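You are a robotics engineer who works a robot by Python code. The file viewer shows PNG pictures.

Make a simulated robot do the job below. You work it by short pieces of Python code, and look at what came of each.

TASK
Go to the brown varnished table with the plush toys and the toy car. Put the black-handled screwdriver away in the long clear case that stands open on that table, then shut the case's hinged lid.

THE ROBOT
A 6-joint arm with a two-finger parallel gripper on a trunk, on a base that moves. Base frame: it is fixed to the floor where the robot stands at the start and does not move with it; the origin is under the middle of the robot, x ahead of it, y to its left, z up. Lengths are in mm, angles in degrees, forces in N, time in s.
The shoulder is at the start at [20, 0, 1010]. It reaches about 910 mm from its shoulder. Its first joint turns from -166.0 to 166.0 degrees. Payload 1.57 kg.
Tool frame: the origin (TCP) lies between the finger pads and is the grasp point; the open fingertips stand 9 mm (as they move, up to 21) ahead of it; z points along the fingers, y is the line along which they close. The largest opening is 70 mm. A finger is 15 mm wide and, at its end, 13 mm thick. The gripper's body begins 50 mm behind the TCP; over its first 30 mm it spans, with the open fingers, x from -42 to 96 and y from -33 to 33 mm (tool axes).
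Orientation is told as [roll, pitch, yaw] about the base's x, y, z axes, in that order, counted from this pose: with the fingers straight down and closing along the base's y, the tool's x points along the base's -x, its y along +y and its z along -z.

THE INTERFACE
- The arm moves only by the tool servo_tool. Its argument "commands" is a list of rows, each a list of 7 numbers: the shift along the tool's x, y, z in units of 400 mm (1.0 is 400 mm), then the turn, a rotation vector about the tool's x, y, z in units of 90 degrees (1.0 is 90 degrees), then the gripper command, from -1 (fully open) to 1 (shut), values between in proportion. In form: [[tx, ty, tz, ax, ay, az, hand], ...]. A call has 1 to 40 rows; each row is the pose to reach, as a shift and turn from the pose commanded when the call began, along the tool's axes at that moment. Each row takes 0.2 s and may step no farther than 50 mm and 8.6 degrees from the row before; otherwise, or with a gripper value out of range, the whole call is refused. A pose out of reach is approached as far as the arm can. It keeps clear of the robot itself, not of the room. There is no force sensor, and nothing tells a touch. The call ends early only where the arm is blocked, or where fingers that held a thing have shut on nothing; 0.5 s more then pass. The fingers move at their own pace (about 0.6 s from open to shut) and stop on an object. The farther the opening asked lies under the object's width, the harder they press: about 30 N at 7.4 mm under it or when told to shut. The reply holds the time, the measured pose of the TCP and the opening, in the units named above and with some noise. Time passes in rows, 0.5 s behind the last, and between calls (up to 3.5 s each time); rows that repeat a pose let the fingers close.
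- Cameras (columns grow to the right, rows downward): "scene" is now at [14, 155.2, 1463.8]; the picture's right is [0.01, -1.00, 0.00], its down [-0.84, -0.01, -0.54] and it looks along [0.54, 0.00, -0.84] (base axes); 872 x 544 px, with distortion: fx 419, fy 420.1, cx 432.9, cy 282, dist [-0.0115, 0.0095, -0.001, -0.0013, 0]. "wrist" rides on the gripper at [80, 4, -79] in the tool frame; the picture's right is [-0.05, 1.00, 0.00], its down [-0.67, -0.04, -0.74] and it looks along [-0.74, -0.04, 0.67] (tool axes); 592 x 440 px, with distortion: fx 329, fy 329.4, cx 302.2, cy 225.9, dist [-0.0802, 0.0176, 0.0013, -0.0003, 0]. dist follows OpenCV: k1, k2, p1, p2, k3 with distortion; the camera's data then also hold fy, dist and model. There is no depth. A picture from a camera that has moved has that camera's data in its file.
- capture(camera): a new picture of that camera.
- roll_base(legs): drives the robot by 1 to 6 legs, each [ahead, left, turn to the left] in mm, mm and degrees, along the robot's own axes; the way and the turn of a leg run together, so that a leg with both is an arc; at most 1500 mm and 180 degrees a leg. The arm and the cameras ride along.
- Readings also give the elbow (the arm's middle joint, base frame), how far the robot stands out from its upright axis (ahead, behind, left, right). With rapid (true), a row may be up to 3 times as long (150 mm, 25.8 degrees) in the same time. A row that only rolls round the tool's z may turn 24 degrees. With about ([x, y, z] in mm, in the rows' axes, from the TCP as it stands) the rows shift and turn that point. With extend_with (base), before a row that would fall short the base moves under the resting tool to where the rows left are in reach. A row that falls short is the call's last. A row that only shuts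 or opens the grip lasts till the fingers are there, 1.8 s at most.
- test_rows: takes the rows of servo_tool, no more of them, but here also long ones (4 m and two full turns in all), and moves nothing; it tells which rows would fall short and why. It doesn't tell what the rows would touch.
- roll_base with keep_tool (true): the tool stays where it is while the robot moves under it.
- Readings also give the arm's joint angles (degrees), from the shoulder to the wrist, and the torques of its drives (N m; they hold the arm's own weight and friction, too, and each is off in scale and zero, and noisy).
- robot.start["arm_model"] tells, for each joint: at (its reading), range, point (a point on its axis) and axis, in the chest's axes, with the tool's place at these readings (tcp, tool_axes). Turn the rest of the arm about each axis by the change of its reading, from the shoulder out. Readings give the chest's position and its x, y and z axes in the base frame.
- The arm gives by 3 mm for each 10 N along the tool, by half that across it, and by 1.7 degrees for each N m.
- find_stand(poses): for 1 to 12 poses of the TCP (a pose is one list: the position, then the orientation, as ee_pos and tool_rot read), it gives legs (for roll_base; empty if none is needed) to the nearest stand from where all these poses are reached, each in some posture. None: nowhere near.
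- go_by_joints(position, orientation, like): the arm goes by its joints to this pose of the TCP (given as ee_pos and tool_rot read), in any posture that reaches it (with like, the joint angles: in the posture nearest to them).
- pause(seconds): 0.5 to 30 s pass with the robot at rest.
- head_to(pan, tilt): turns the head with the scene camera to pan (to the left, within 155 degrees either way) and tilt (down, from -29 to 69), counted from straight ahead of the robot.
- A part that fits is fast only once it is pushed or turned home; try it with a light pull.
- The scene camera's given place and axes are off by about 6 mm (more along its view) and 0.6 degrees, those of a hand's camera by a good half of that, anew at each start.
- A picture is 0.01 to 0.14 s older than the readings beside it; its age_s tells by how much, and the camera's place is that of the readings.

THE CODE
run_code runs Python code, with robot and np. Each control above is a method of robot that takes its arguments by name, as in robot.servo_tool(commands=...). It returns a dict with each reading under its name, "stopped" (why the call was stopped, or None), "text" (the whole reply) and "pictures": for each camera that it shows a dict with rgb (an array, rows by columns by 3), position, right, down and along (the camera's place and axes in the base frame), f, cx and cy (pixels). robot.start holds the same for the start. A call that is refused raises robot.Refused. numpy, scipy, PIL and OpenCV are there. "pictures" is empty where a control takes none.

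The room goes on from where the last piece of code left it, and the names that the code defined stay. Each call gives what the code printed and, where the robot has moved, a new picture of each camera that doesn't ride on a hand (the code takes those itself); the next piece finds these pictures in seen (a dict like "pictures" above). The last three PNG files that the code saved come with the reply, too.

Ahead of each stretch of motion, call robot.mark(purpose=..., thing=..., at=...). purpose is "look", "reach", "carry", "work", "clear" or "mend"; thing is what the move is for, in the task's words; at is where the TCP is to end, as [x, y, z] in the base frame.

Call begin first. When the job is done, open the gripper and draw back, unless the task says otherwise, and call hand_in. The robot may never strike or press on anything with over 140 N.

Request:
begin()

```text
The code runs in /workdir/runs/start0.
time_s: 0.0
ee_pos: [430.9, -20.7, 1015.5]
tool_rot: [-0.1, 0.1, -0.1]
finger_gap: 69.6
joint angles: [3.0, 7.6, 0.0, 114.1, -0.1, 58.2, -2.9]
joint torques: [0.91, -10.49, -0.74, -5.78, -0.12, 0.03, 0.16]
elbow: [102.4, -3.4, 1365.7]
robot x, y, heading: [-1.9, 1.2, -0.0]
stands out: [477.0, 325.0, 285.0, 285.0]
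chest position: [1.9, 1.0, 1008.1]
chest axes: [[1.0, 0.0, -0.001], [0.0, 1.0, -0.0006], [0.001, 0.0006, 1.0]]
head pan, tilt: [0.4, 57.5]
at 0 s; pictures: scene
```

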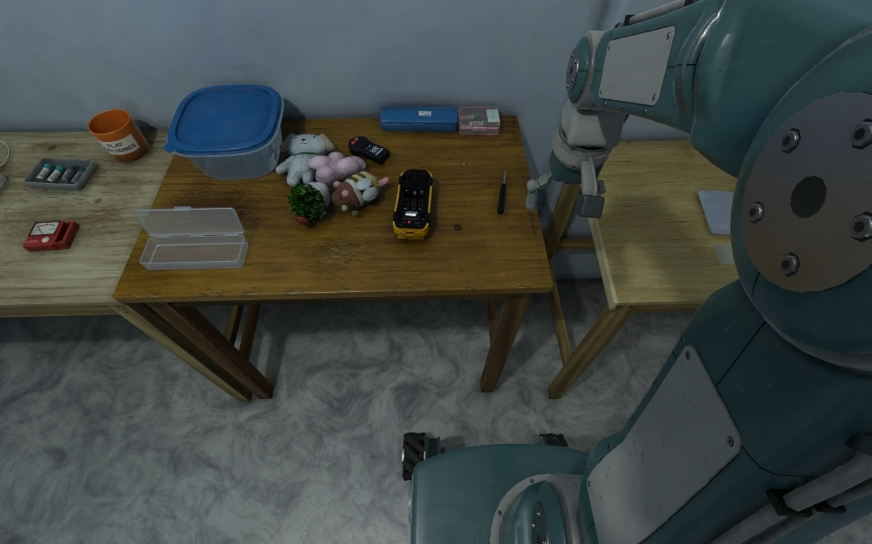

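```python
import numpy as np, cv2
from PIL import Image
s=robot.start
print({k:v for k,v in s.items() if k not in('pictures',)})
p=s['pictures']['scene']
print({k:v for k,v in p.items() if k!='rgb'})
im=p['rgb']
Image.fromarray(im).save('scene0.png')
def crop(im,x0,y0,x1,y1,k,name):
    c=cv2.resize(im[y0:y1,x0:x1],None,fx=k,fy=k,interpolation=cv2.INTER_CUBIC)
    Image.fromarray(c).save(name)
crop(im,110,180,290,310,6,'a.png')
crop(im,440,140,620,260,6,'b.png')
w=robot.capture(camera='wrist')
print(w['text'])
Image.fromarray(w['pictures']['wrist']['rgb']).save('c.png')
```

```text
{'stopped': None, 'text': 'time_s: 0.0\nee_pos: [430.9, -20.7, 1015.5]\ntool_rot: [-0.1, 0.1, -0.1]\nfinger_gap: 69.6\njoint angles: [3.0, 7.6, 0.0, 114.1, -0.1, 58.2, -2.9]\njoint torques: [0.91, -10.49, -0.74, -5.78, -0.12, 0.03, 0.16]\nelbow: [102.4, -3.4, 1365.7]\nrobot x, y, heading: [-1.9, 1.2, -0.0]\nstands out: [477.0, 325.0, 285.0, 285.0]\nchest position: [1.9, 1.0, 1008.1]\nchest axes: [[1.0, 0.0, -0.001], [0.0, 1.0, -0.0006], [0.001, 0.0006, 1.0]]\nhead pan, tilt: [0.4, 57.5]', 'time_s': 0.0, 'ee_pos': [430.9, -20.7, 1015.5], 'tool_rot': [-0.1, 0.1, -0.1], 'finger_gap': 69.6, 'joint angles': [3.0, 7.6, 0.0, 114.1, -0.1, 58.2, -2.9], 'joint torques': [0.91, -10.49, -0.74, -5.78, -0.12, 0.03, 0.16], 'elbow': [102.4, -3.4, 1365.7], 'robot x, y, heading': [-1.9, 1.2, -0.0], 'stands out': [477.0, 325.0, 285.0, 285.0], 'chest position': [1.9, 1.0, 1008.1], 'chest axes': [[1.0, 0.0, -0.001], [0.0, 1.0, -0.0006], [0.001, 0.0006, 1.0]], 'head pan, tilt': [0.4, 57.5], 'arm_model': {'at': [3.0, 7.65, 0.0, 114.06, -0.08, 58.25, -2.93], 'range': [[-164.0, 164.0], [-84.0, 118.0], [0.0, 0.0], [2.0, 147.0], [-164.0, 164.0], [-115.0, 115.0], [-172.0, 172.0]], 'point': [[19.2, -0.5, -166.4], [19.0,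 -0.6, 1.1], [33.3, -1.5, 108.8], [104.4, -5.4, 355.1], [221.7, -11.5, 327.4], [428.6, -22.3, 199.7], [428.7, -22.3, 129.7]], 'axis': [[0.001, 0.0006, -1.0], [0.0524, 0.9986, 0.0007], [0.0, 0.0, 0.0], [0.0524, 0.9986, 0.0007], [0.8501, -0.0442, -0.5247], [0.0516, 0.9987, -0.0005], [0.0017, -0.0006, -1.0]], 'slides': [False, False, False, False, False, False, False], 'tcp': [428.9, -22.4, 8.6], 'tool_axes': [[-1.0, 0.0005, -0.0017], [0.0005, 1.0, -0.0006], [0.0017, -0.0006, -1.0]]}}
{'position': array([  14. ,  155.2, 1463.8]), 'right': array([ 7.1e-03, -1.0e+00,  6.0e-04]), 'down': array([-0.8442, -0.0064, -0.5359]), 'along': array([ 0.5359,  0.0033, -0.8443]), 'f': 419.0, 'cx': 432.9, 'cy': 282.0, 'fy': 420.1, 'dist': array([-0.0115,  0.0095, -0.001 , -0.0013,  0.    ]), 'model': 'radial', 'age_s': 0.051}
taken
at 0 s; pictures: a.png, b.png, c.png
```

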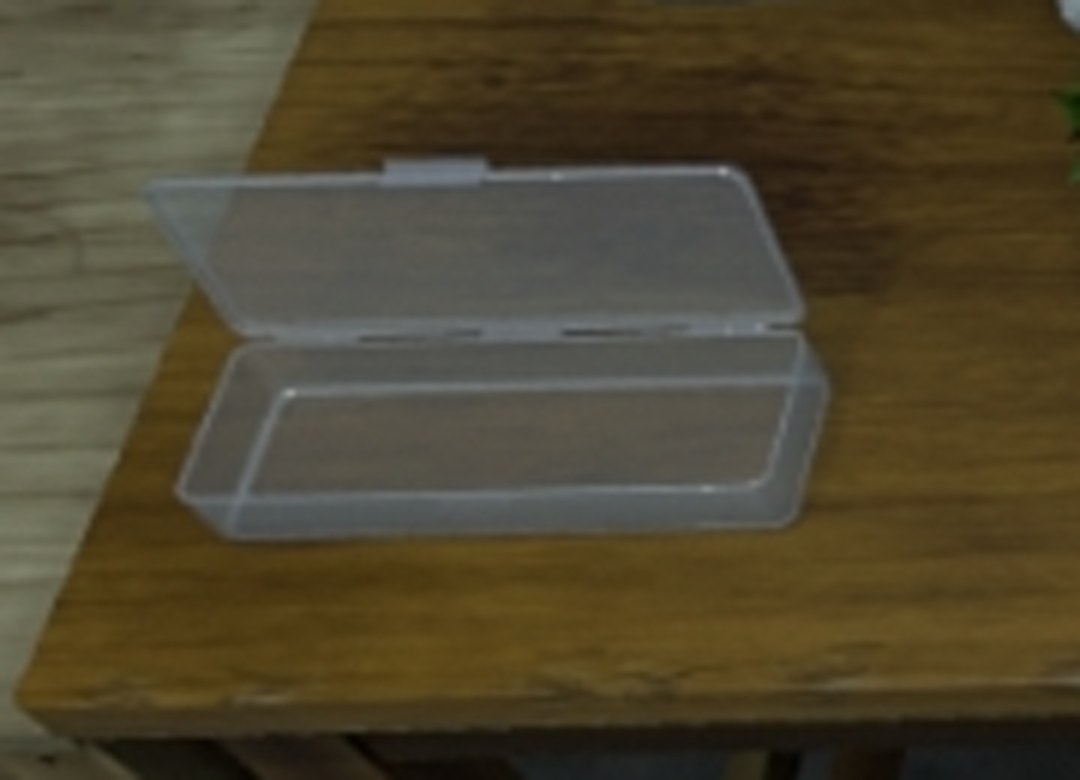

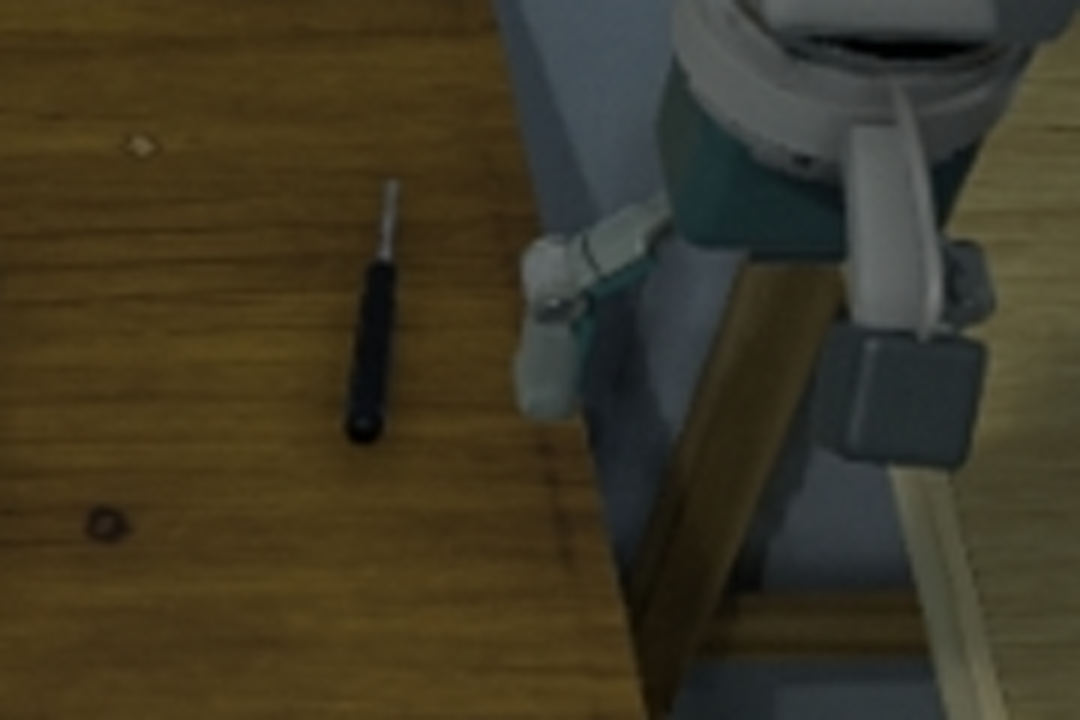

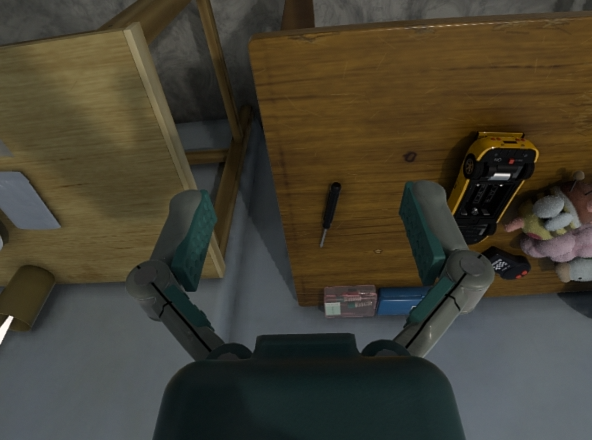

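```python
P0=p; W0=w['pictures']['wrist']
print({k:v for k,v in W0.items() if k!='rgb'})
def K_(c): return np.array([[c['f'],0,c['cx']],[0,c.get('fy',c['f']),c['cy']],[0,0,1.]])
def Rc(c):
    M=np.stack([c['right'],c['down'],c['along']],1); u,_,vt=np.linalg.svd(M); return u@vt
def ray(c,uv):
    n=cv2.undistortPoints(np.array([[uv]],float),K_(c),np.array(c['dist'],float))[0,0]
    d=Rc(c)@np.array([n[0],n[1],1]); return np.array(c['position'],float),d/np.linalg.norm(d)
def onz(c,uv,z):
    o,d=ray(c,uv); return o+d*(z-o[2])/d[2]
def proj(c,X):
    X=np.atleast_2d(np.array(X,float)); Y=(X-c['position'])@Rc(c)
    return cv2.projectPoints(Y,np.zeros(3),np.zeros(3),K_(c),np.array(c['dist'],float))[0][:,0]
def tri(*obs):
    A=np.zeros((3,3));b=np.zeros(3);rs=[ray(c,uv) for c,uv in obs]
    for o,d in rs:
        M=np.eye(3)-np.outer(d,d);A+=M;b+=M@o
    X=np.linalg.solve(A,b)
    return X.round(1),[round(float(np.linalg.norm(np.cross(X-o,d))),1) for o,d in rs]
crop(W0['rgb'],230,130,450,330,5,'a.png')
crop(W0['rgb'],220,0,360,100,7,'b.png')
crop(P0['rgb'],370,90,570,310,5,'c.png')
```

```text
{'position': array([ 349.7,  -18.7, 1095.2]), 'right': array([ 0.0554,  0.9985, -0.001 ]), 'down': array([ 0.6661, -0.0362,  0.745 ]), 'along': array([ 0.7438, -0.042 , -0.6671]), 'f': 329.0, 'cx': 302.2, 'cy': 225.9, 'fy': 329.4, 'dist': array([-0.0802,  0.0176,  0.0013, -0.0003,  0.    ]), 'model': 'radial', 'age_s': 0.025}
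at 0 s; pictures: a.png, b.png, c.png
```

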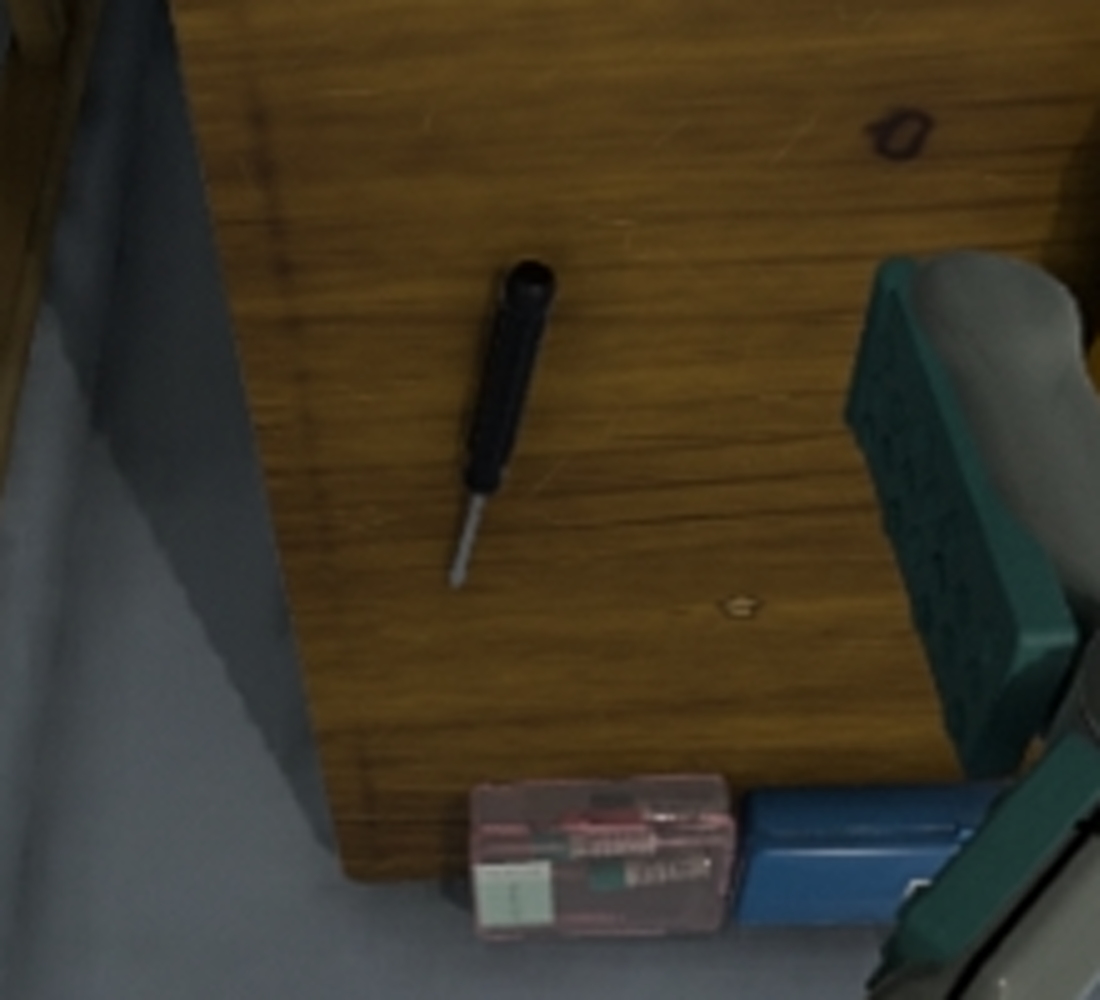

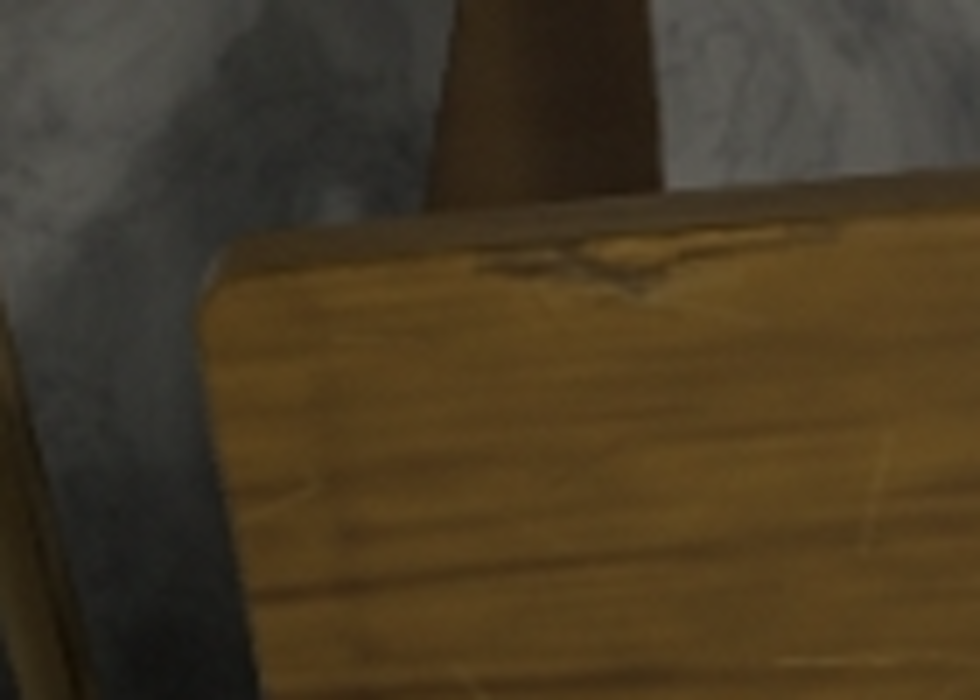

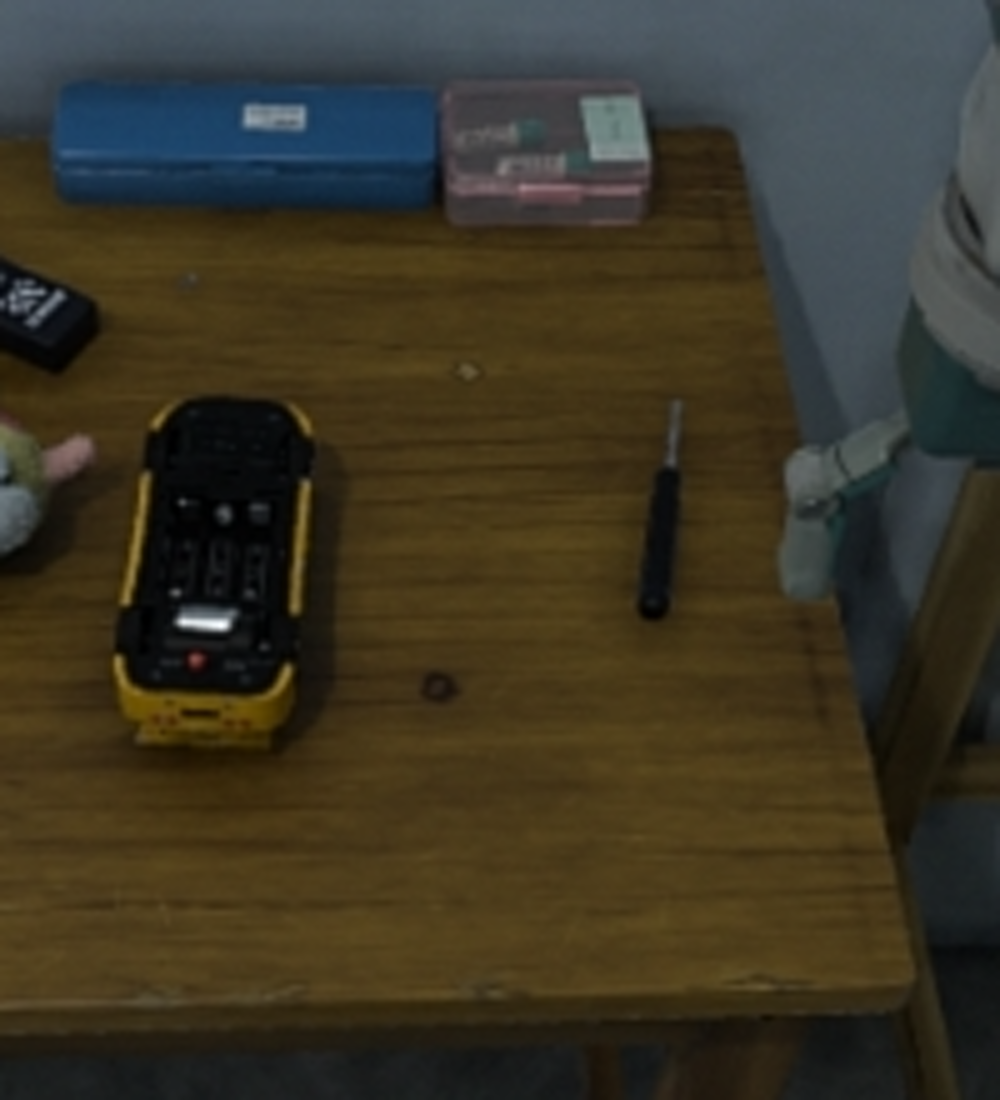

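```python
def cp(x0,y0,k): return lambda u,v:(x0+(u+.5)/k-.5,y0+(v+.5)/k-.5)
A=cp(230,130,5);B=cp(220,0,7);C=cp(370,90,5)
pairs={'knot':(A(902,133),C(439,686)),'speck':(A(740,605),C(467,372)),'tip':(A(455,588),C(677,400)),'neck':(A(482,492),C(668,467)),'butt':(A(532,278),C(653,607)),
'farcorner':(A(345,882),C(735,128)),'nearcorner':(B(198,285),C(916,985)),'chip':(B(625,280),C(765,982))}
for k,(a,b) in pairs.items(): print(k,tri((W0,a),(P0,b)))
D=cp(110,180,6)
for z in (735,750):
  print(z)
  for k,uv in dict(bFL=(228,540),bFR=(797,526),bBR=(830,378),bBL=(285,391),tblFL=(12,705)).items(): print(k,onz(P0,D(*uv),z).round(1))
  for h in (25,30,35,40):
    print(h,[onz(P0,D(*uv),z+h).round(0)[:2] for uv in [(175,497),(768,486),(806,333),(240,346)]])
```

```text
knot (array([608. , 105.1, 751.9]), [1.1, 1.1])
speck (array([811.3,  86.6, 747.1]), [1.4, 1.4])
tip (array([781.2, -12.8, 758.2]), [0.9, 0.9])
neck (array([732.7,  -3.9, 760.3]), [2.0, 2.0])
butt (array([643.1,  10. , 763.8]), [1.8, 1.8])
farcorner (array([1006.7,  -64.8,  744.6]), [1.8, 1.8])
nearcorner (array([456.9, -79.9, 753.2]), [2.1, 2.1])
chip (array([460. , -20.4, 751. ]), [2.3, 2.3])
735
bFL [502.4 757.2 735. ]
bFR [510.1 559.5 735. ]
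bBR [575.4 563.8 735. ]
bBL [567.7 760.7 735. ]
tblFL [435.2 804.7 735. ]
25 [array([503., 761.]), array([510., 560.]), array([576., 563.]), array([569., 763.])]
30 [array([500., 757.]), array([506., 557.]), array([572., 560.]), array([565., 759.])]
35 [array([496., 753.]), array([502., 554.]), array([568., 557.]), array([561., 754.])]
40 [array([493., 748.]), array([499., 551.]), array([564., 555.]), array([557., 750.])]
750
bFL [492.4 744.8 750. ]
bFR [499.9 551.2 750. ]
bBR [563.8 555.4 750. ]
bBL [556.3 748.2 750. ]
tblFL [426.6 791.4 750. ]
25 [array([493., 748.]), array([499., 551.]), array([564., 555.]), array([557., 750.])]
30 [array([489., 744.]), array([495., 548.]), array([560., 552.]), array([553., 746.])]
35 [array([486., 740.]), array([492., 545.]), array([556., 549.]), array([549., 741.])]
40 [array([482., 735.]), array([488., 543.]), array([552., 546.]), array([545., 737.])]
at 0 s; pictures: none, as the robot has not moved
```

```python
from scipy.spatial.transform import Rotation as Ro, Slerp
from scipy.interpolate import PchipInterpolator
R0=np.diag([-1.,1,-1])
def RR(rpy): return Ro.from_euler('xyz',rpy,degrees=True).as_matrix()@R0
def g2h(g): return float(np.clip(1-g/35,-1,1))
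cur=dict(p=np.array(s['ee_pos'],float),r=np.array(s['tool_rot'],float),g=70.)
def rows_of(poses):
    Rb=RR(cur['r']);rows=[]
    for q in poses:
        t=Rb.T@(q[:3]-cur['p'])/400
        a=Ro.from_matrix(Rb.T@RR(q[3:6])).as_rotvec(degrees=True)/90
        rows.append([*map(float,t),*map(float,a),g2h(q[6])])
    return rows
def path(wps,step=30,astep=6.5,nmin=2):
    Q=np.array([[*cur['p'],*cur['r'],cur['g']]]+[list(x) for x in wps],float)
    d=np.maximum(np.linalg.norm(np.diff(Q[:,:3],axis=0),axis=1)/step,np.linalg.norm(np.diff(Q[:,3:6],axis=0),axis=1)/astep)
    d=np.maximum(d,1e-3);S=np.r_[0,np.cumsum(d)]
    n=max(nmin,int(np.ceil(S[-1]*1.25)))
    u=np.arange(1,n+1)/n; u=0.5*u+0.5*(3*u**2-2*u**3)
    return PchipInterpolator(S,Q)(u*S[-1])
def run(poses,show=True):
    poses=np.array(poses,float)
    r=robot.servo_tool(commands=rows_of(poses))
    q=poses[-1];cur.update(p=q[:3].copy(),r=q[3:6].copy(),g=float(q[6]))
    if show: print(r['text'],'\nstopped:',r['stopped'],list(r['pictures']))
    return r
def cap(c): return robot.capture(camera=c)['pictures'][c]
tg=[672,5,832,0,0,-9.3,40]
ps=path([tg],step=36)
print(robot.test_rows(commands=rows_of(np.vstack([ps,[698,1,773,0,0,-9.3,40]])))['text'])
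robot.mark(purpose='reach',thing='black-handled screwdriver',at=[698,1,773])
r=run(ps)
W1=cap('wrist');crop(W1['rgb'],0,0,592,440,2,'a.png')
```

```text
every row is in reach
time_s: 3.5
ee_pos: [673.3, 4.3, 834.4]
tool_rot: [-0.1, 0.1, -9.0]
finger_gap: 39.5
joint angles: [-0.4, 56.8, 0.0, 63.8, -0.1, 59.5, 9.5]
joint torques: [1.2, -20.72, -0.47, -5.87, -0.14, 0.2, 0.09]
elbow: [343.1, -1.5, 1176.1]
joints allow a turn about the tool's z of: [160.0, -180.0]
robot x, y, heading: [-1.9, 1.2, -0.0]
stands out: [717.0, 324.0, 285.0, 285.0]
chest position: [1.5, 0.6, 1009.1]
chest axes: [[1.0, 0.0, -0.0019], [0.0, 1.0, -0.0007], [0.0019, 0.0007, 1.0]]
head pan, tilt: [0.4, 57.5] 
stopped: None []
at 3 s; pictures: scene, a.png
```

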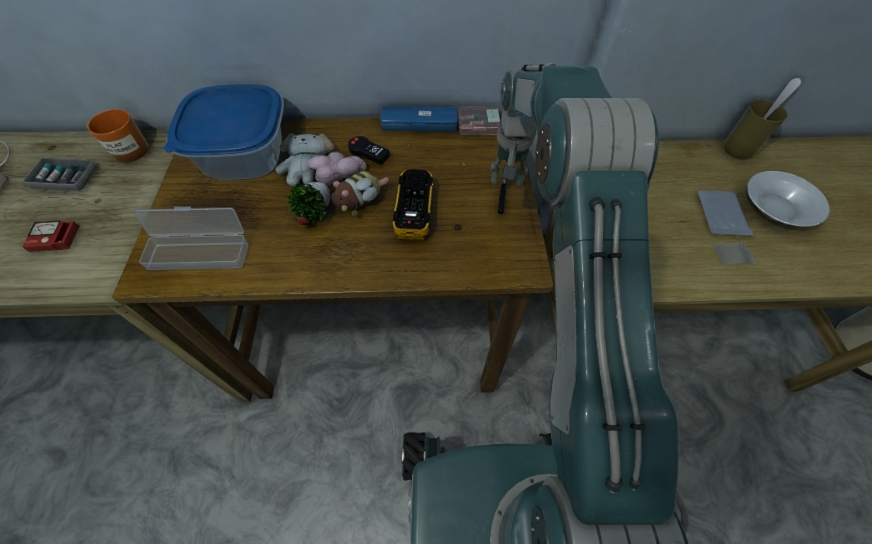

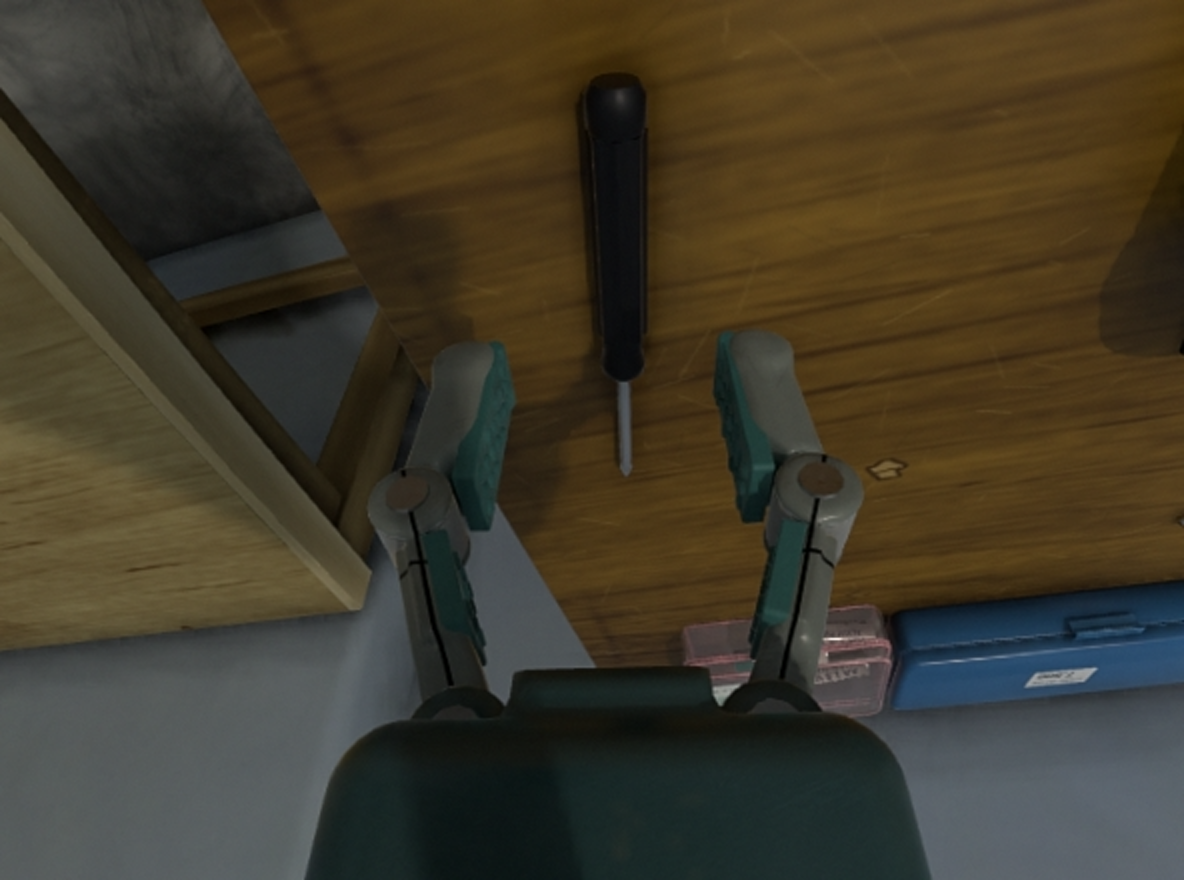

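```python
E=cp(0,0,2)
print({k:v for k,v in W1.items() if k!='rgb'})
n={'speck':E(887,468),'tip':E(626,476),'neck':E(624,378),'butt':E(615,92)}
for k in n:
    print(k,tri((W0,pairs[k][0]),(W1,n[k])),tri((P0,pairs[k][1]),(W1,n[k])),tri((W0,pairs[k][0]),(P0,pairs[k][1]),(W1,n[k])))
def ortho(c,z,x0,x1,y0,y1,k=2):
    xs=np.arange(x1,x0,-1/k);ys=np.arange(y1,y0,-1/k)
    X,Y=np.meshgrid(xs,ys,indexing='ij')
    uv=proj(c,np.stack([X.ravel(),Y.ravel(),np.full(X.size,z)],1)).reshape(*X.shape,2).astype(np.float32)
    return cv2.remap(c['rgb'],uv[...,0],uv[...,1],cv2.INTER_CUBIC)
Image.fromarray(np.clip(np.hstack([ortho(c,750,590,850,-90,130) for c in (P0,W0,W1)])*1.7,0,255).astype(np.uint8)).save('a.png')
def hp(a):
    a=a.astype(np.float32).mean(2); return cv2.GaussianBlur(a,(0,0),1.2)-cv2.GaussianBlur(a,(0,0),6)
for z in np.arange(742,760,1.):
    a=hp(ortho(W0,z,630,830,25,90,1));b=hp(ortho(W1,z,630,830,25,90,1));c=hp(ortho(P0,z,630,830,25,90,1))
    print(z,np.corrcoef(a.ravel(),b.ravel())[0,1].round(3),np.corrcoef(c.ravel(),b.ravel())[0,1].round(3))
for z in (754,757,760):
    print(z,[onz(W1,E(*uv),z).round(1) for uv in [(615,84),(585,110),(646,110),(602,358),(644,358),(624,378),(626,476)]])
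crop(W1['rgb'],170,20,450,280,4,'b.png')
```

```text
{'position': array([593.7,  19.5, 912.9]), 'right': array([ 0.2088,  0.9779, -0.0033]), 'down': array([ 0.6543, -0.1372,  0.7438]), 'along': array([ 0.7269, -0.1575, -0.6684]), 'f': 329.0, 'cx': 302.2, 'cy': 225.9, 'fy': 329.4, 'dist': array([-0.0802,  0.0176,  0.0013, -0.0003,  0.    ]), 'model': 'radial', 'age_s': 0.029}
speck (array([794.2,  83.3, 757.2]), [1.0, 1.0]) (array([808.9,  86.8, 747.7]), [2.5, 2.5]) (array([809.2,  86.8, 747.3]), [0.2, 2.6, 2.5])
tip (array([775.6, -12.2, 760.1]), [1.1, 1.1]) (array([825.4, -21.7, 717.6]), [1.5, 1.5]) (array([780.8, -12.8, 757.1]), [0.4, 2.0, 2.2])
neck (array([723.9,  -3.3, 765. ]), [0.6, 0.6]) (array([690.6,   4. , 803.2]), [1.3, 1.3]) (array([724.6,  -3.1, 766.5]), [1.3, 3.2, 2.0])
butt (array([645.3,  10.3, 758.7]), [0.0, 0.0]) (array([642.3,  10.7, 767.3]), [0.1, 0.1]) (array([643.7,  10.2, 763.1]), [1.8, 1.8, 0.4])
742.0 -0.024 -0.145
743.0 0.001 -0.134
744.0 0.024 -0.122
745.0 0.043 -0.108
746.0 0.062 -0.094
747.0 0.085 -0.08
748.0 0.115 -0.066
749.0 0.146 -0.048
750.0 0.176 -0.026
751.0 0.197 -0.005
752.0 0.215 0.017
753.0 0.224 0.033
754.0 0.224 0.045
755.0 0.218 0.051
756.0 0.206 0.049
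757.0 0.196 0.044
758.0 0.185 0.035
759.0 0.177 0.027
754 [array([645.1,  10.3, 754. ]), array([649.3,   2.4, 754. ]), array([652.2,  16.2, 754. ]), array([723.3,  -9.6, 754. ]), array([726. ,   3.2, 754. ]), array([732.9,  -4.5, 754. ]), array([781.2, -12.9, 754. ])]
757 [array([644.1,  10.5, 757. ]), array([648.3,   2.7, 757. ]), array([651.1,  16.3, 757. ]), array([720.8,  -9.1, 757. ]), array([723.5,   3.5, 757. ]), array([730.2,  -4. , 757. ]), array([777.6, -12.3, 757. ])]
760 [array([643.2,  10.7, 760. ]), array([647.2,   3. , 760. ]), array([650. ,  16.4, 760. ]), array([718.4,  -8.5, 760. ]), array([721. ,   3.8, 760. ]), array([727.6,  -3.6, 760. ]), array([774.1, -11.7, 760. ])]
at 3 s; pictures: a.png, b.png
```

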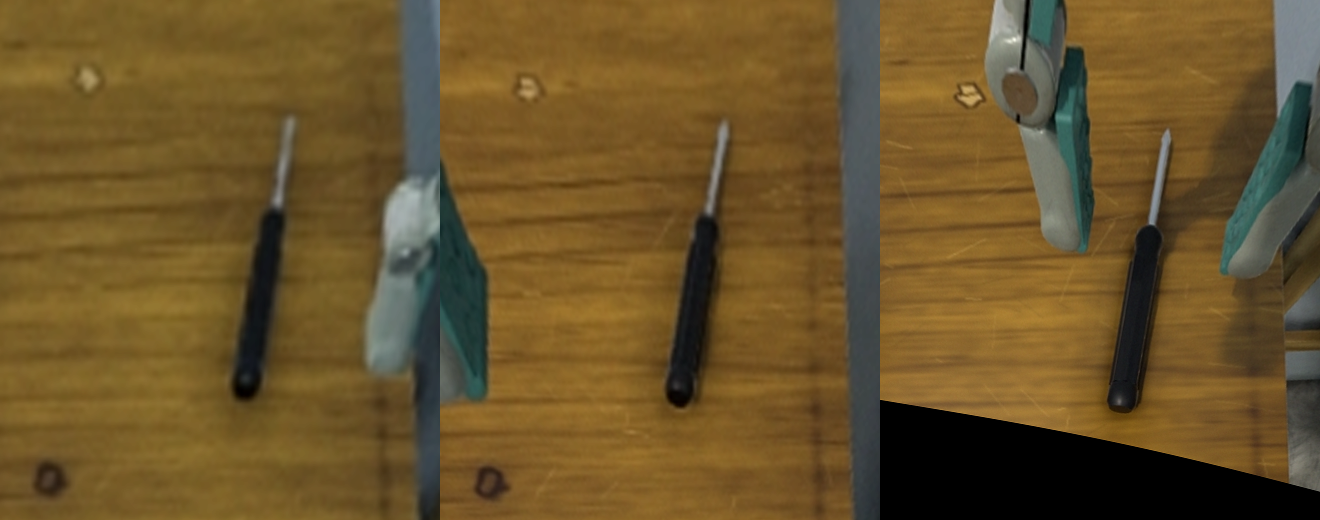

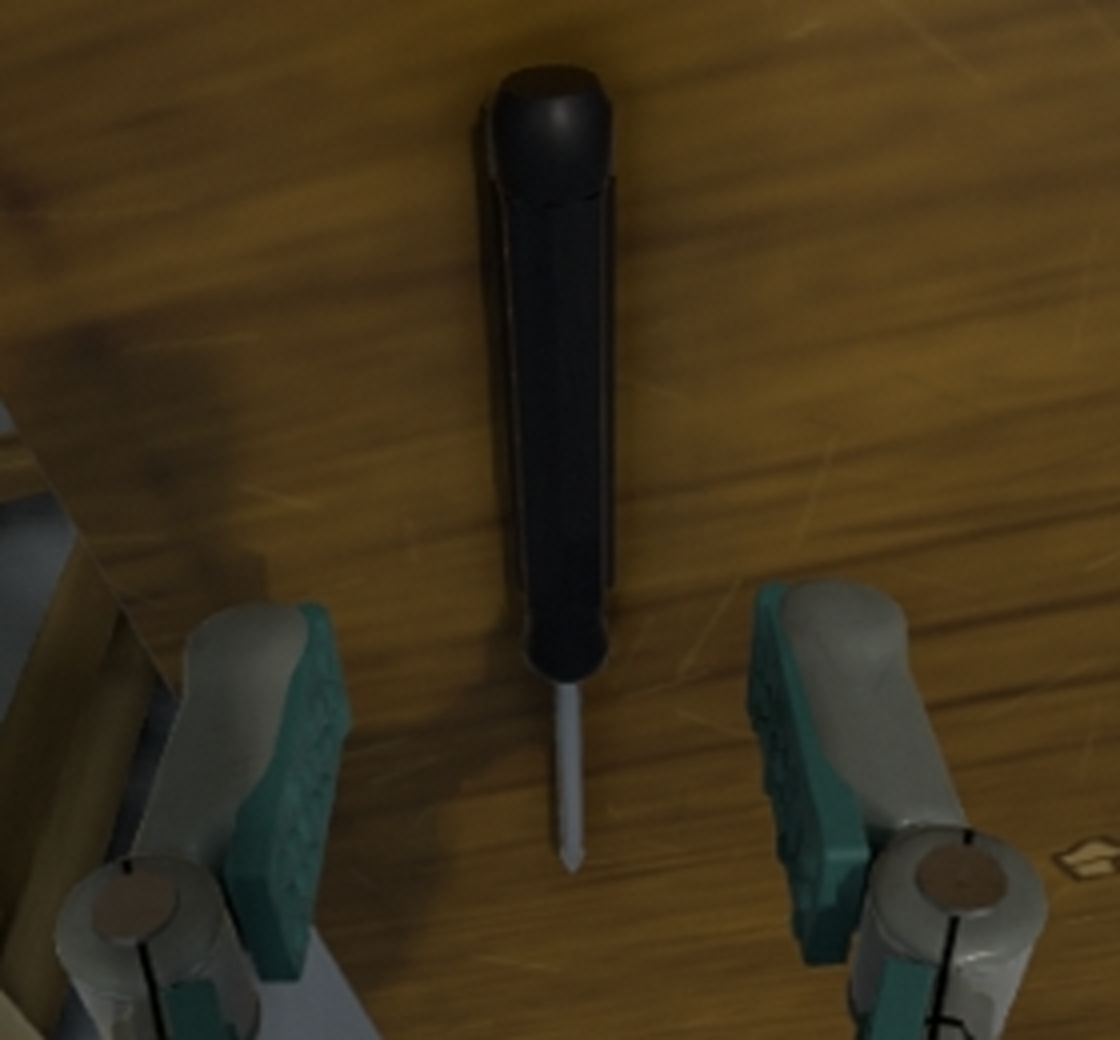

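```python
caps=[robot.capture(camera='wrist') for i in range(4)]
print(list(caps[0].keys()))
for c in caps: print(c['pictures']['wrist']['position'],c['pictures']['wrist']['along'])
P1=cap('scene');print(P1['position'],P1['along'])
r1=r
def toolray(c,rd,uv):
    o,d=ray(c,uv);R=RR(rd['tool_rot']);return R.T@(o-rd['ee_pos']),R.T@d
def sym(c,rd,uvL,uvR,gap):
    o,a=toolray(c,rd,uvL);_,b=toolray(c,rd,uvR)
    M=np.stack([-a,b],1);t=np.linalg.lstsq(M,np.array([0,gap,0.]),rcond=None)[0]
    return (o+a*t[0]).round(1),(o+b*t[1]).round(1)
F=cp(170,20,4)
print('o',toolray(W1,r1,(0,0))[0],toolray(W0,s,(0,0))[0])
print('near tip',sym(W1,r1,F(326,606),F(758,588),39.5))
print('far tip',sym(W1,r1,F(352,722),F(748,703),39.5))
print('pad top',sym(W1,r1,F(262,876),F(828,852),39.5))
crop(W0['rgb'],110,170,510,360,3,'a.png')
crop(P1['rgb'],470,130,550,220,10,'b.png')
```

```text
['stopped', 'text', 'taken', 'pictures']
[593.7  19.5 912.9] [ 0.7269 -0.1575 -0.6684]
[593.7  19.5 912.9] [ 0.7269 -0.1575 -0.6684]
[593.7  19.5 912.9] [ 0.7269 -0.1575 -0.6684]
[593.7  19.5 912.9] [ 0.7269 -0.1575 -0.6684]
[  15.3  155.4 1463.7] [ 0.5352  0.0032 -0.8447]
o [ 81.13468069   2.42391412 -78.36286257] [ 81.34234597   1.71941836 -79.5612742 ]
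near tip (array([  6. , -20.5,  16.9]), array([ 6. , 19. , 16.9]))
far tip (array([ -8.9, -20.4,  17.1]), array([-8.6, 19.1, 17.4]))
pad top (array([ 11.2, -20.3, -19.5]), array([ 11.4,  19.2, -19.3]))
at 3 s; pictures: a.png, b.png
```

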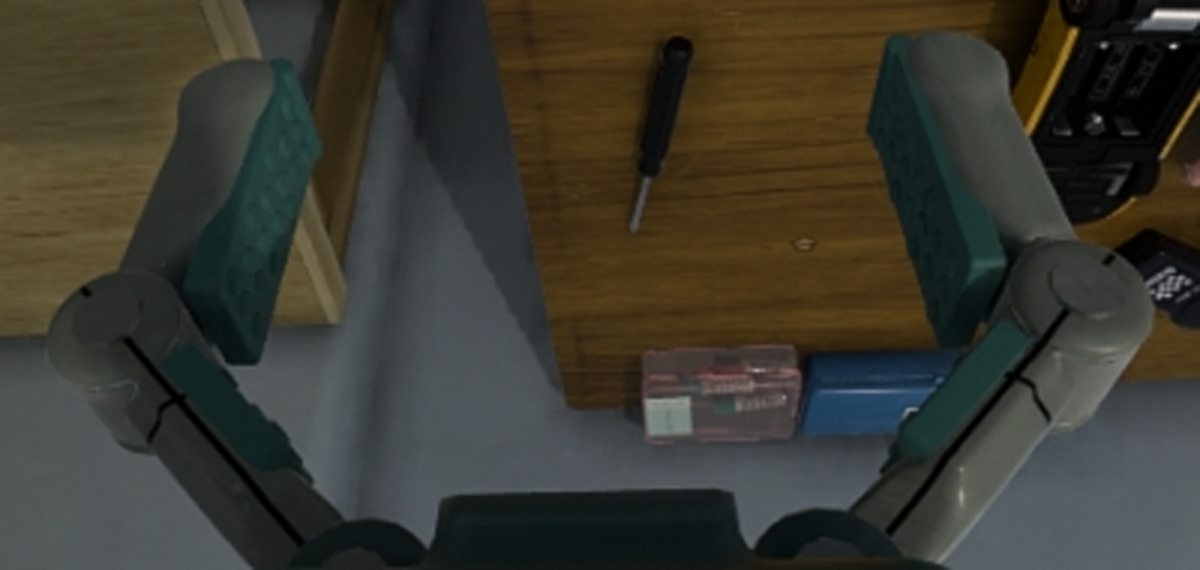

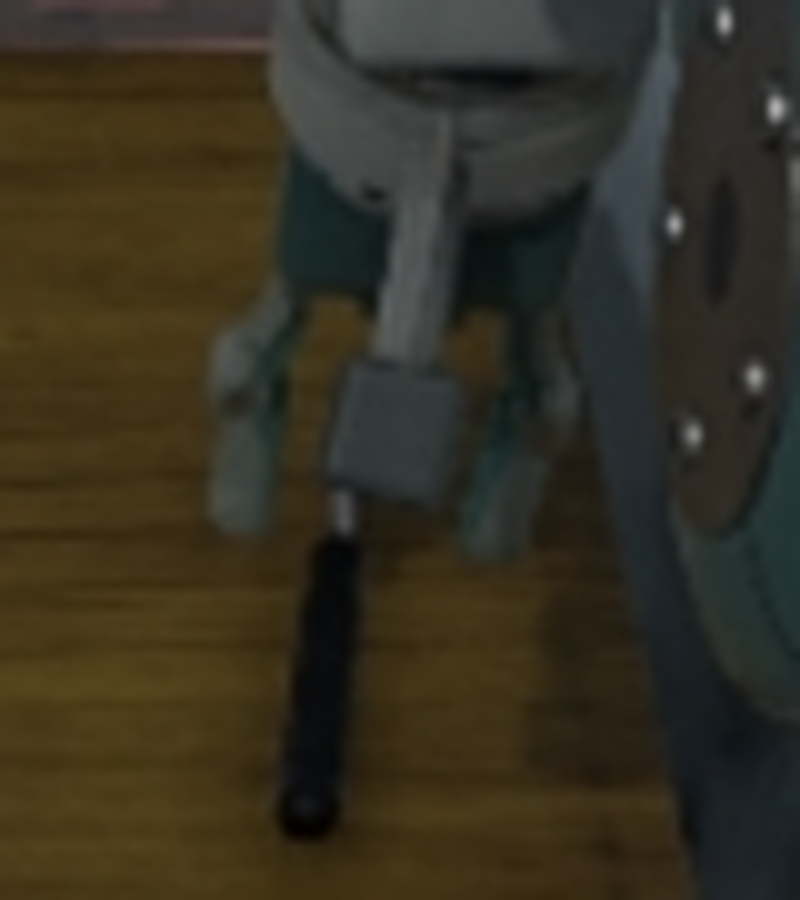

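```python
from scipy.optimize import least_squares
G=cp(110,170,3)
print(sym(W0,s,G(291,62),G(888,38),69.6),sym(W0,s,G(322,153),G(866,128),69.6))
def adj(c,x):
    R=Rc(c);R2=R@Ro.from_rotvec(x[3:6],degrees=True).as_matrix()
    d=dict(c);d.update(position=np.array(c['position'])+R@x[:3],right=R2[:,0],down=R2[:,1],along=R2[:,2]);return d
def o2uv(c,u,v,z=750,x1=850,y1=130,k=2): return proj(c,[x1-v/k,y1-u/k,z])[0]
obs={'knot':[('w',W0,pairs['knot'][0]),('s',P0,pairs['knot'][1])],
'speck':[('w',W0,pairs['speck'][0]),('s',P0,pairs['speck'][1]),('w',W1,n['speck'])],
'fc':[('w',W0,pairs['farcorner'][0]),('s',P0,pairs['farcorner'][1])],
'nc':[('w',W0,pairs['nearcorner'][0]),('s',P0,pairs['nearcorner'][1])],
'chip':[('w',W0,pairs['chip'][0]),('s',P0,pairs['chip'][1])],
'tip':[('w',W0,pairs['tip'][0]),('s',P0,pairs['tip'][1]),('w',W1,n['tip'])]}
hz={'tip':6.5}
keys=list(obs)
def res(x):
    out=list(x[:3]/2.5)+list(x[3:6]/.3)+list(x[6:9]/np.array([4,4,7]))+list(x[9:12]/.5)
    for i,k in enumerate(keys):
        X=[x[13+2*i],x[14+2*i],x[12]+hz.get(k,0)]
        for t,c,uv in obs[k]:
            out+=list((proj(adj(c,x[:6] if t=='w' else x[6:12]),X)[0]-uv)/(0.4 if k in('knot','speck') else .8))
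    return out
x0=np.r_[np.zeros(12),750,np.concatenate([onz(W0,obs[k][0][2],750)[:2] for k in keys])]
f=least_squares(res,x0);print(f.x.round(2),f.cost,np.sqrt(np.diag(np.linalg.inv(f.jac.T@f.jac)))[12])
W1a=adj(W1,f.x[:6]);print([onz(W1a,E(*uv),f.x[12]+7).round(1) for uv in [(615,84),(624,378),(626,476)]])
```

```text
(array([  5.6, -36.1,   6.6]), array([ 5.6, 33.5,  6.6])) (array([ -9.9, -36.2,   6.4]), array([-9.5, 33.4,  6.8]))
[-9.0000e-02  2.0000e-02 -1.3900e+00  3.3000e-01  7.0000e-02 -4.0000e-02
 -1.5800e+00 -4.2000e-01  9.4600e+00 -2.2000e-01  1.0000e-02  9.0000e-02
  7.4662e+02  6.0734e+02  1.0693e+02  8.0414e+02  8.7640e+01  9.9232e+02
 -6.1610e+01  4.5702e+02 -7.8950e+01  4.5967e+02 -1.8600e+01  7.8018e+02
 -1.2220e+01] 4.337573139624039 4.388860203422926
[array([643.5,  10.7, 753.6]), array([731.4,  -4. , 753.6]), array([779.6, -12.4, 753.6])]
at 3 s; pictures: none, as the robot has not moved
```

```python
r2=run(path([[696.5,2,779,0,0,-9.7,33]],step=18))
W2=cap('wrist');crop(W2['rgb'],0,0,592,440,2,'a.png')
print(W2['position'],toolray(W2,r2,(0,0))[0])
```

```text
time_s: 5.0
ee_pos: [696.1, 1.4, 782.7]
tool_rot: [-0.2, -0.2, -9.6]
finger_gap: 33.7
joint angles: [-0.1, 65.8, 0.0, 54.7, -0.2, 59.3, 9.7]
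joint torques: [0.81, -21.36, -0.6, -6.01, -0.12, -0.05, 0.11]
elbow: [367.1, 0.7, 1125.6]
joints allow a turn about the tool's z of: [160.0, -180.0]
robot x, y, heading: [-1.9, 1.2, -0.0]
stands out: [740.0, 324.0, 285.0, 285.0]
chest position: [1.6, 0.5, 1009.1]
chest axes: [[1.0, 0.0, -0.002], [0.0, 1.0, -0.0007], [0.002, 0.0007, 1.0]]
head pan, tilt: [0.4, 57.5] 
stopped: None []
[615.9  17.  860.4] [ 81.40675339   1.73445528 -77.99116724]
at 5 s; pictures: scene, a.png
```

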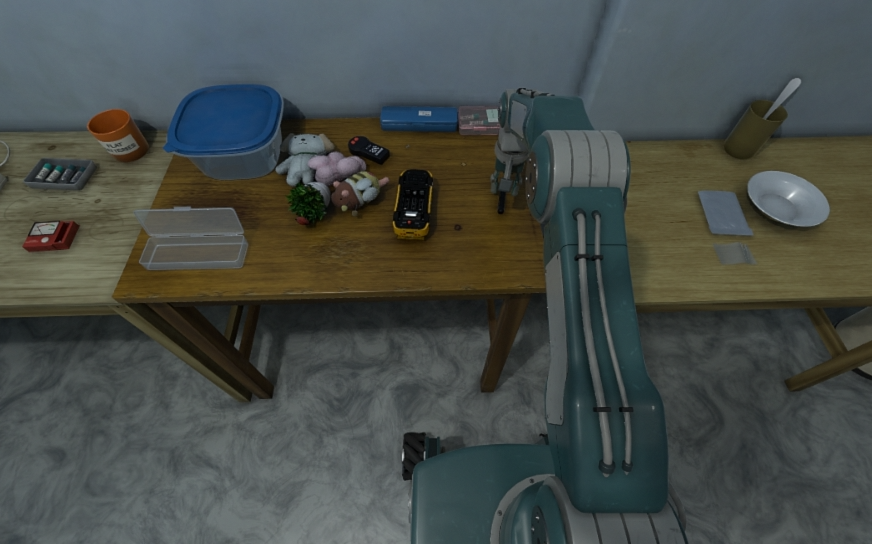

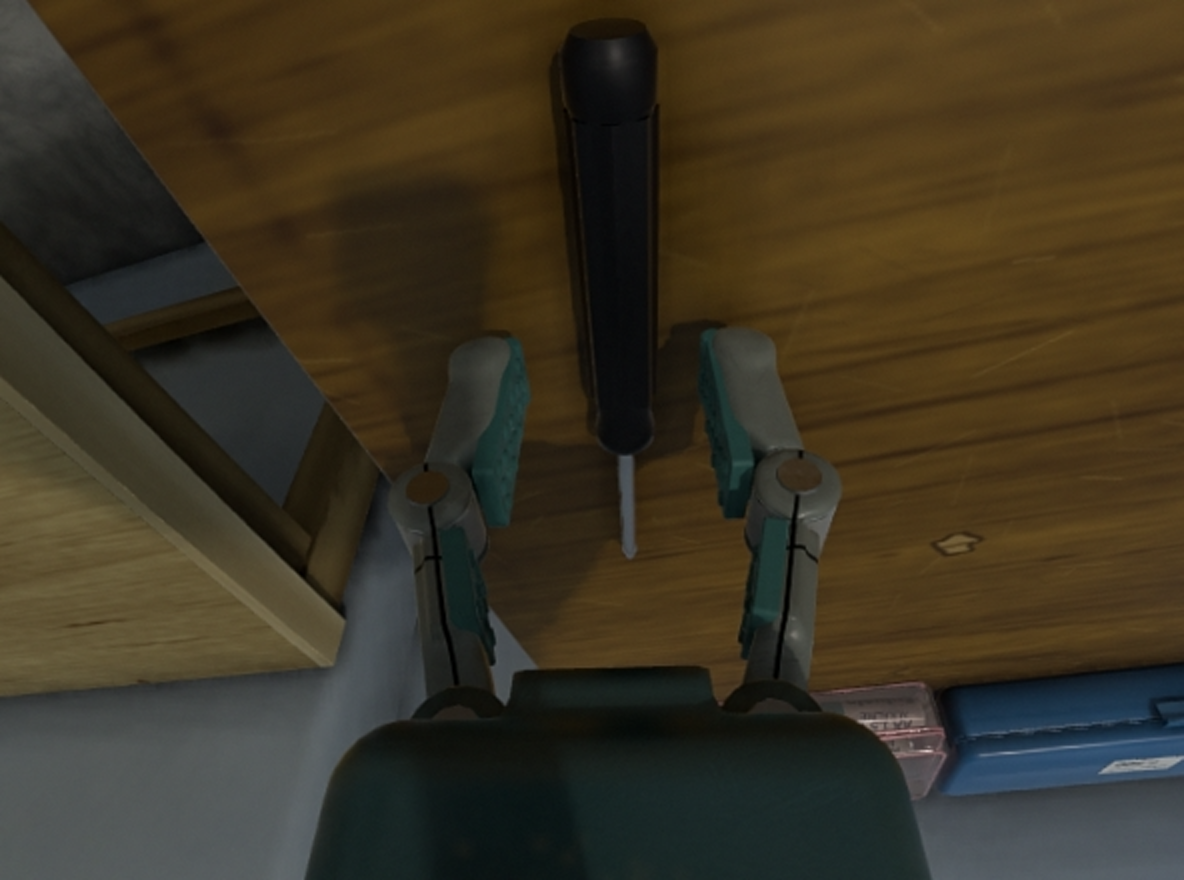

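```python
n2={'speck':E(958,543),'tip':E(629,560),'butt':E(609,28)}
n['butt']=F(553,79)
for k in n2: print(k,tri((W1,n[k]),(W2,n2[k])))
for z in np.arange(744,760,1.):
    a=hp(ortho(W2,z,650,735,35,90,2));b=hp(ortho(W1,z,650,735,35,90,2))
    m=cv2.matchTemplate(a,b[8:-8,8:-8],cv2.TM_CCOEFF_NORMED)
    print(z,np.corrcoef(a.ravel(),b.ravel())[0,1].round(3),m.max().round(3),np.array(np.unravel_index(m.argmax(),m.shape))-8)
print(sym(W2,r2,E(520,339),E(703,331),33.7))
Image.fromarray(np.clip(np.hstack([ortho(c,751,630,830,-90,110,3) for c in (W1,W2)])*1.7,0,255).astype(np.uint8)).save('a.png')
```

```text
speck (array([803.1,  86.7, 748.6]), [0.7, 0.7])
tip (array([782.2, -13. , 753.1]), [0.1, 0.1])
butt (array([638.1,  12.1, 773. ]), [0.2, 0.2])
744.0 0.364 0.608 [ 2 -2]
745.0 0.329 0.634 [ 2 -1]
746.0 0.29 0.652 [ 2 -1]
747.0 0.246 0.665 [2 0]
748.0 0.197 0.668 [2 1]
749.0 0.158 0.673 [3 0]
750.0 0.133 0.692 [3 1]
751.0 0.107 0.701 [3 1]
752.0 0.073 0.701 [3 2]
753.0 -0.002 0.696 [4 2]
754.0 -0.048 0.72 [4 2]
755.0 -0.057 0.725 [4 3]
756.0 -0.068 0.712 [4 4]
757.0 -0.092 0.74 [5 3]
758.0 -0.12 0.722 [5 4]
759.0 -0.136 0.665 [6 4]
(array([  6.2, -17.8,  18.5]), array([ 6.3, 15.9, 18.6]))
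at 5 s; pictures: a.png
```

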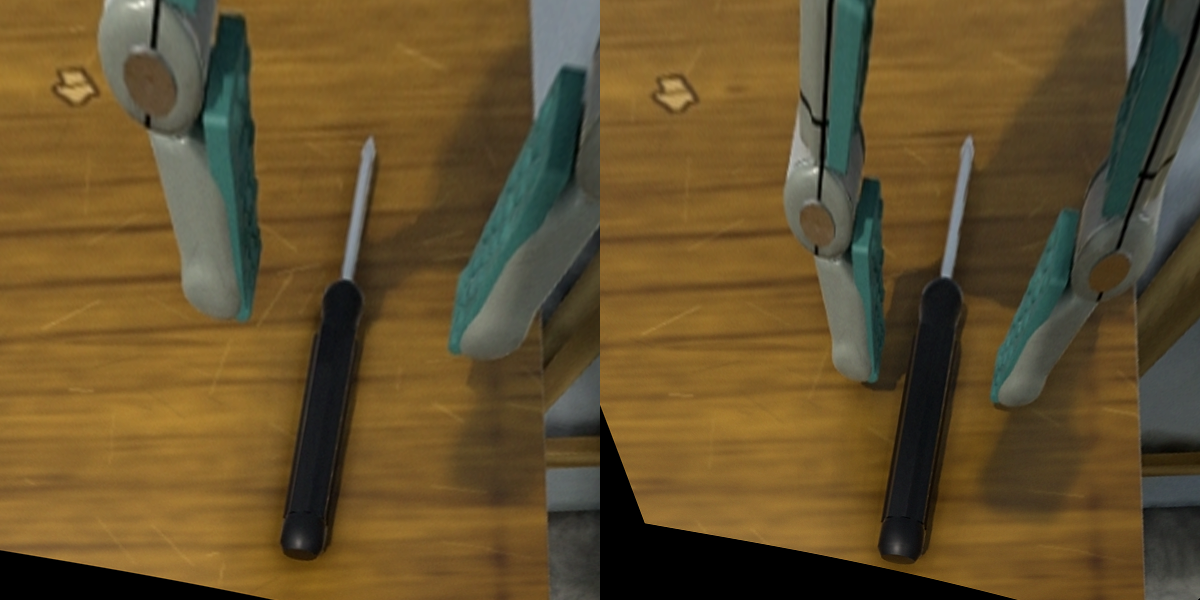

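```python
ps=list(path([[696.5,1.5,770,0,0,-9.7,28]],step=6))
ps+=[[696.5,1.5,770,0,0,-9.7,0]]
r3=run(ps)
W3=cap('wrist');crop(W3['rgb'],0,0,592,440,2,'a.png')
```

```text
time_s: 6.1
ee_pos: [696.0, -0.2, 772.4]
tool_rot: [0.1, 0.1, -9.6]
finger_gap: 14.8
joint angles: [0.1, 66.7, 0.0, 54.3, 0.3, 58.8, 9.3]
joint torques: [1.28, -21.35, -0.38, -5.52, -0.12, 0.02, 0.11]
elbow: [371.3, 1.2, 1120.0]
joints allow a turn about the tool's z of: [160.0, -180.0]
robot x, y, heading: [-1.9, 1.2, -0.0]
stands out: [740.0, 324.0, 285.0, 285.0]
chest position: [1.6, 0.5, 1009.1]
chest axes: [[1.0, 0.0, -0.002], [0.0, 1.0, -0.0007], [0.002, 0.0007, 1.0]]
head pan, tilt: [0.4, 57.5] 
stopped: None []
at 6 s; pictures: scene, a.png
```

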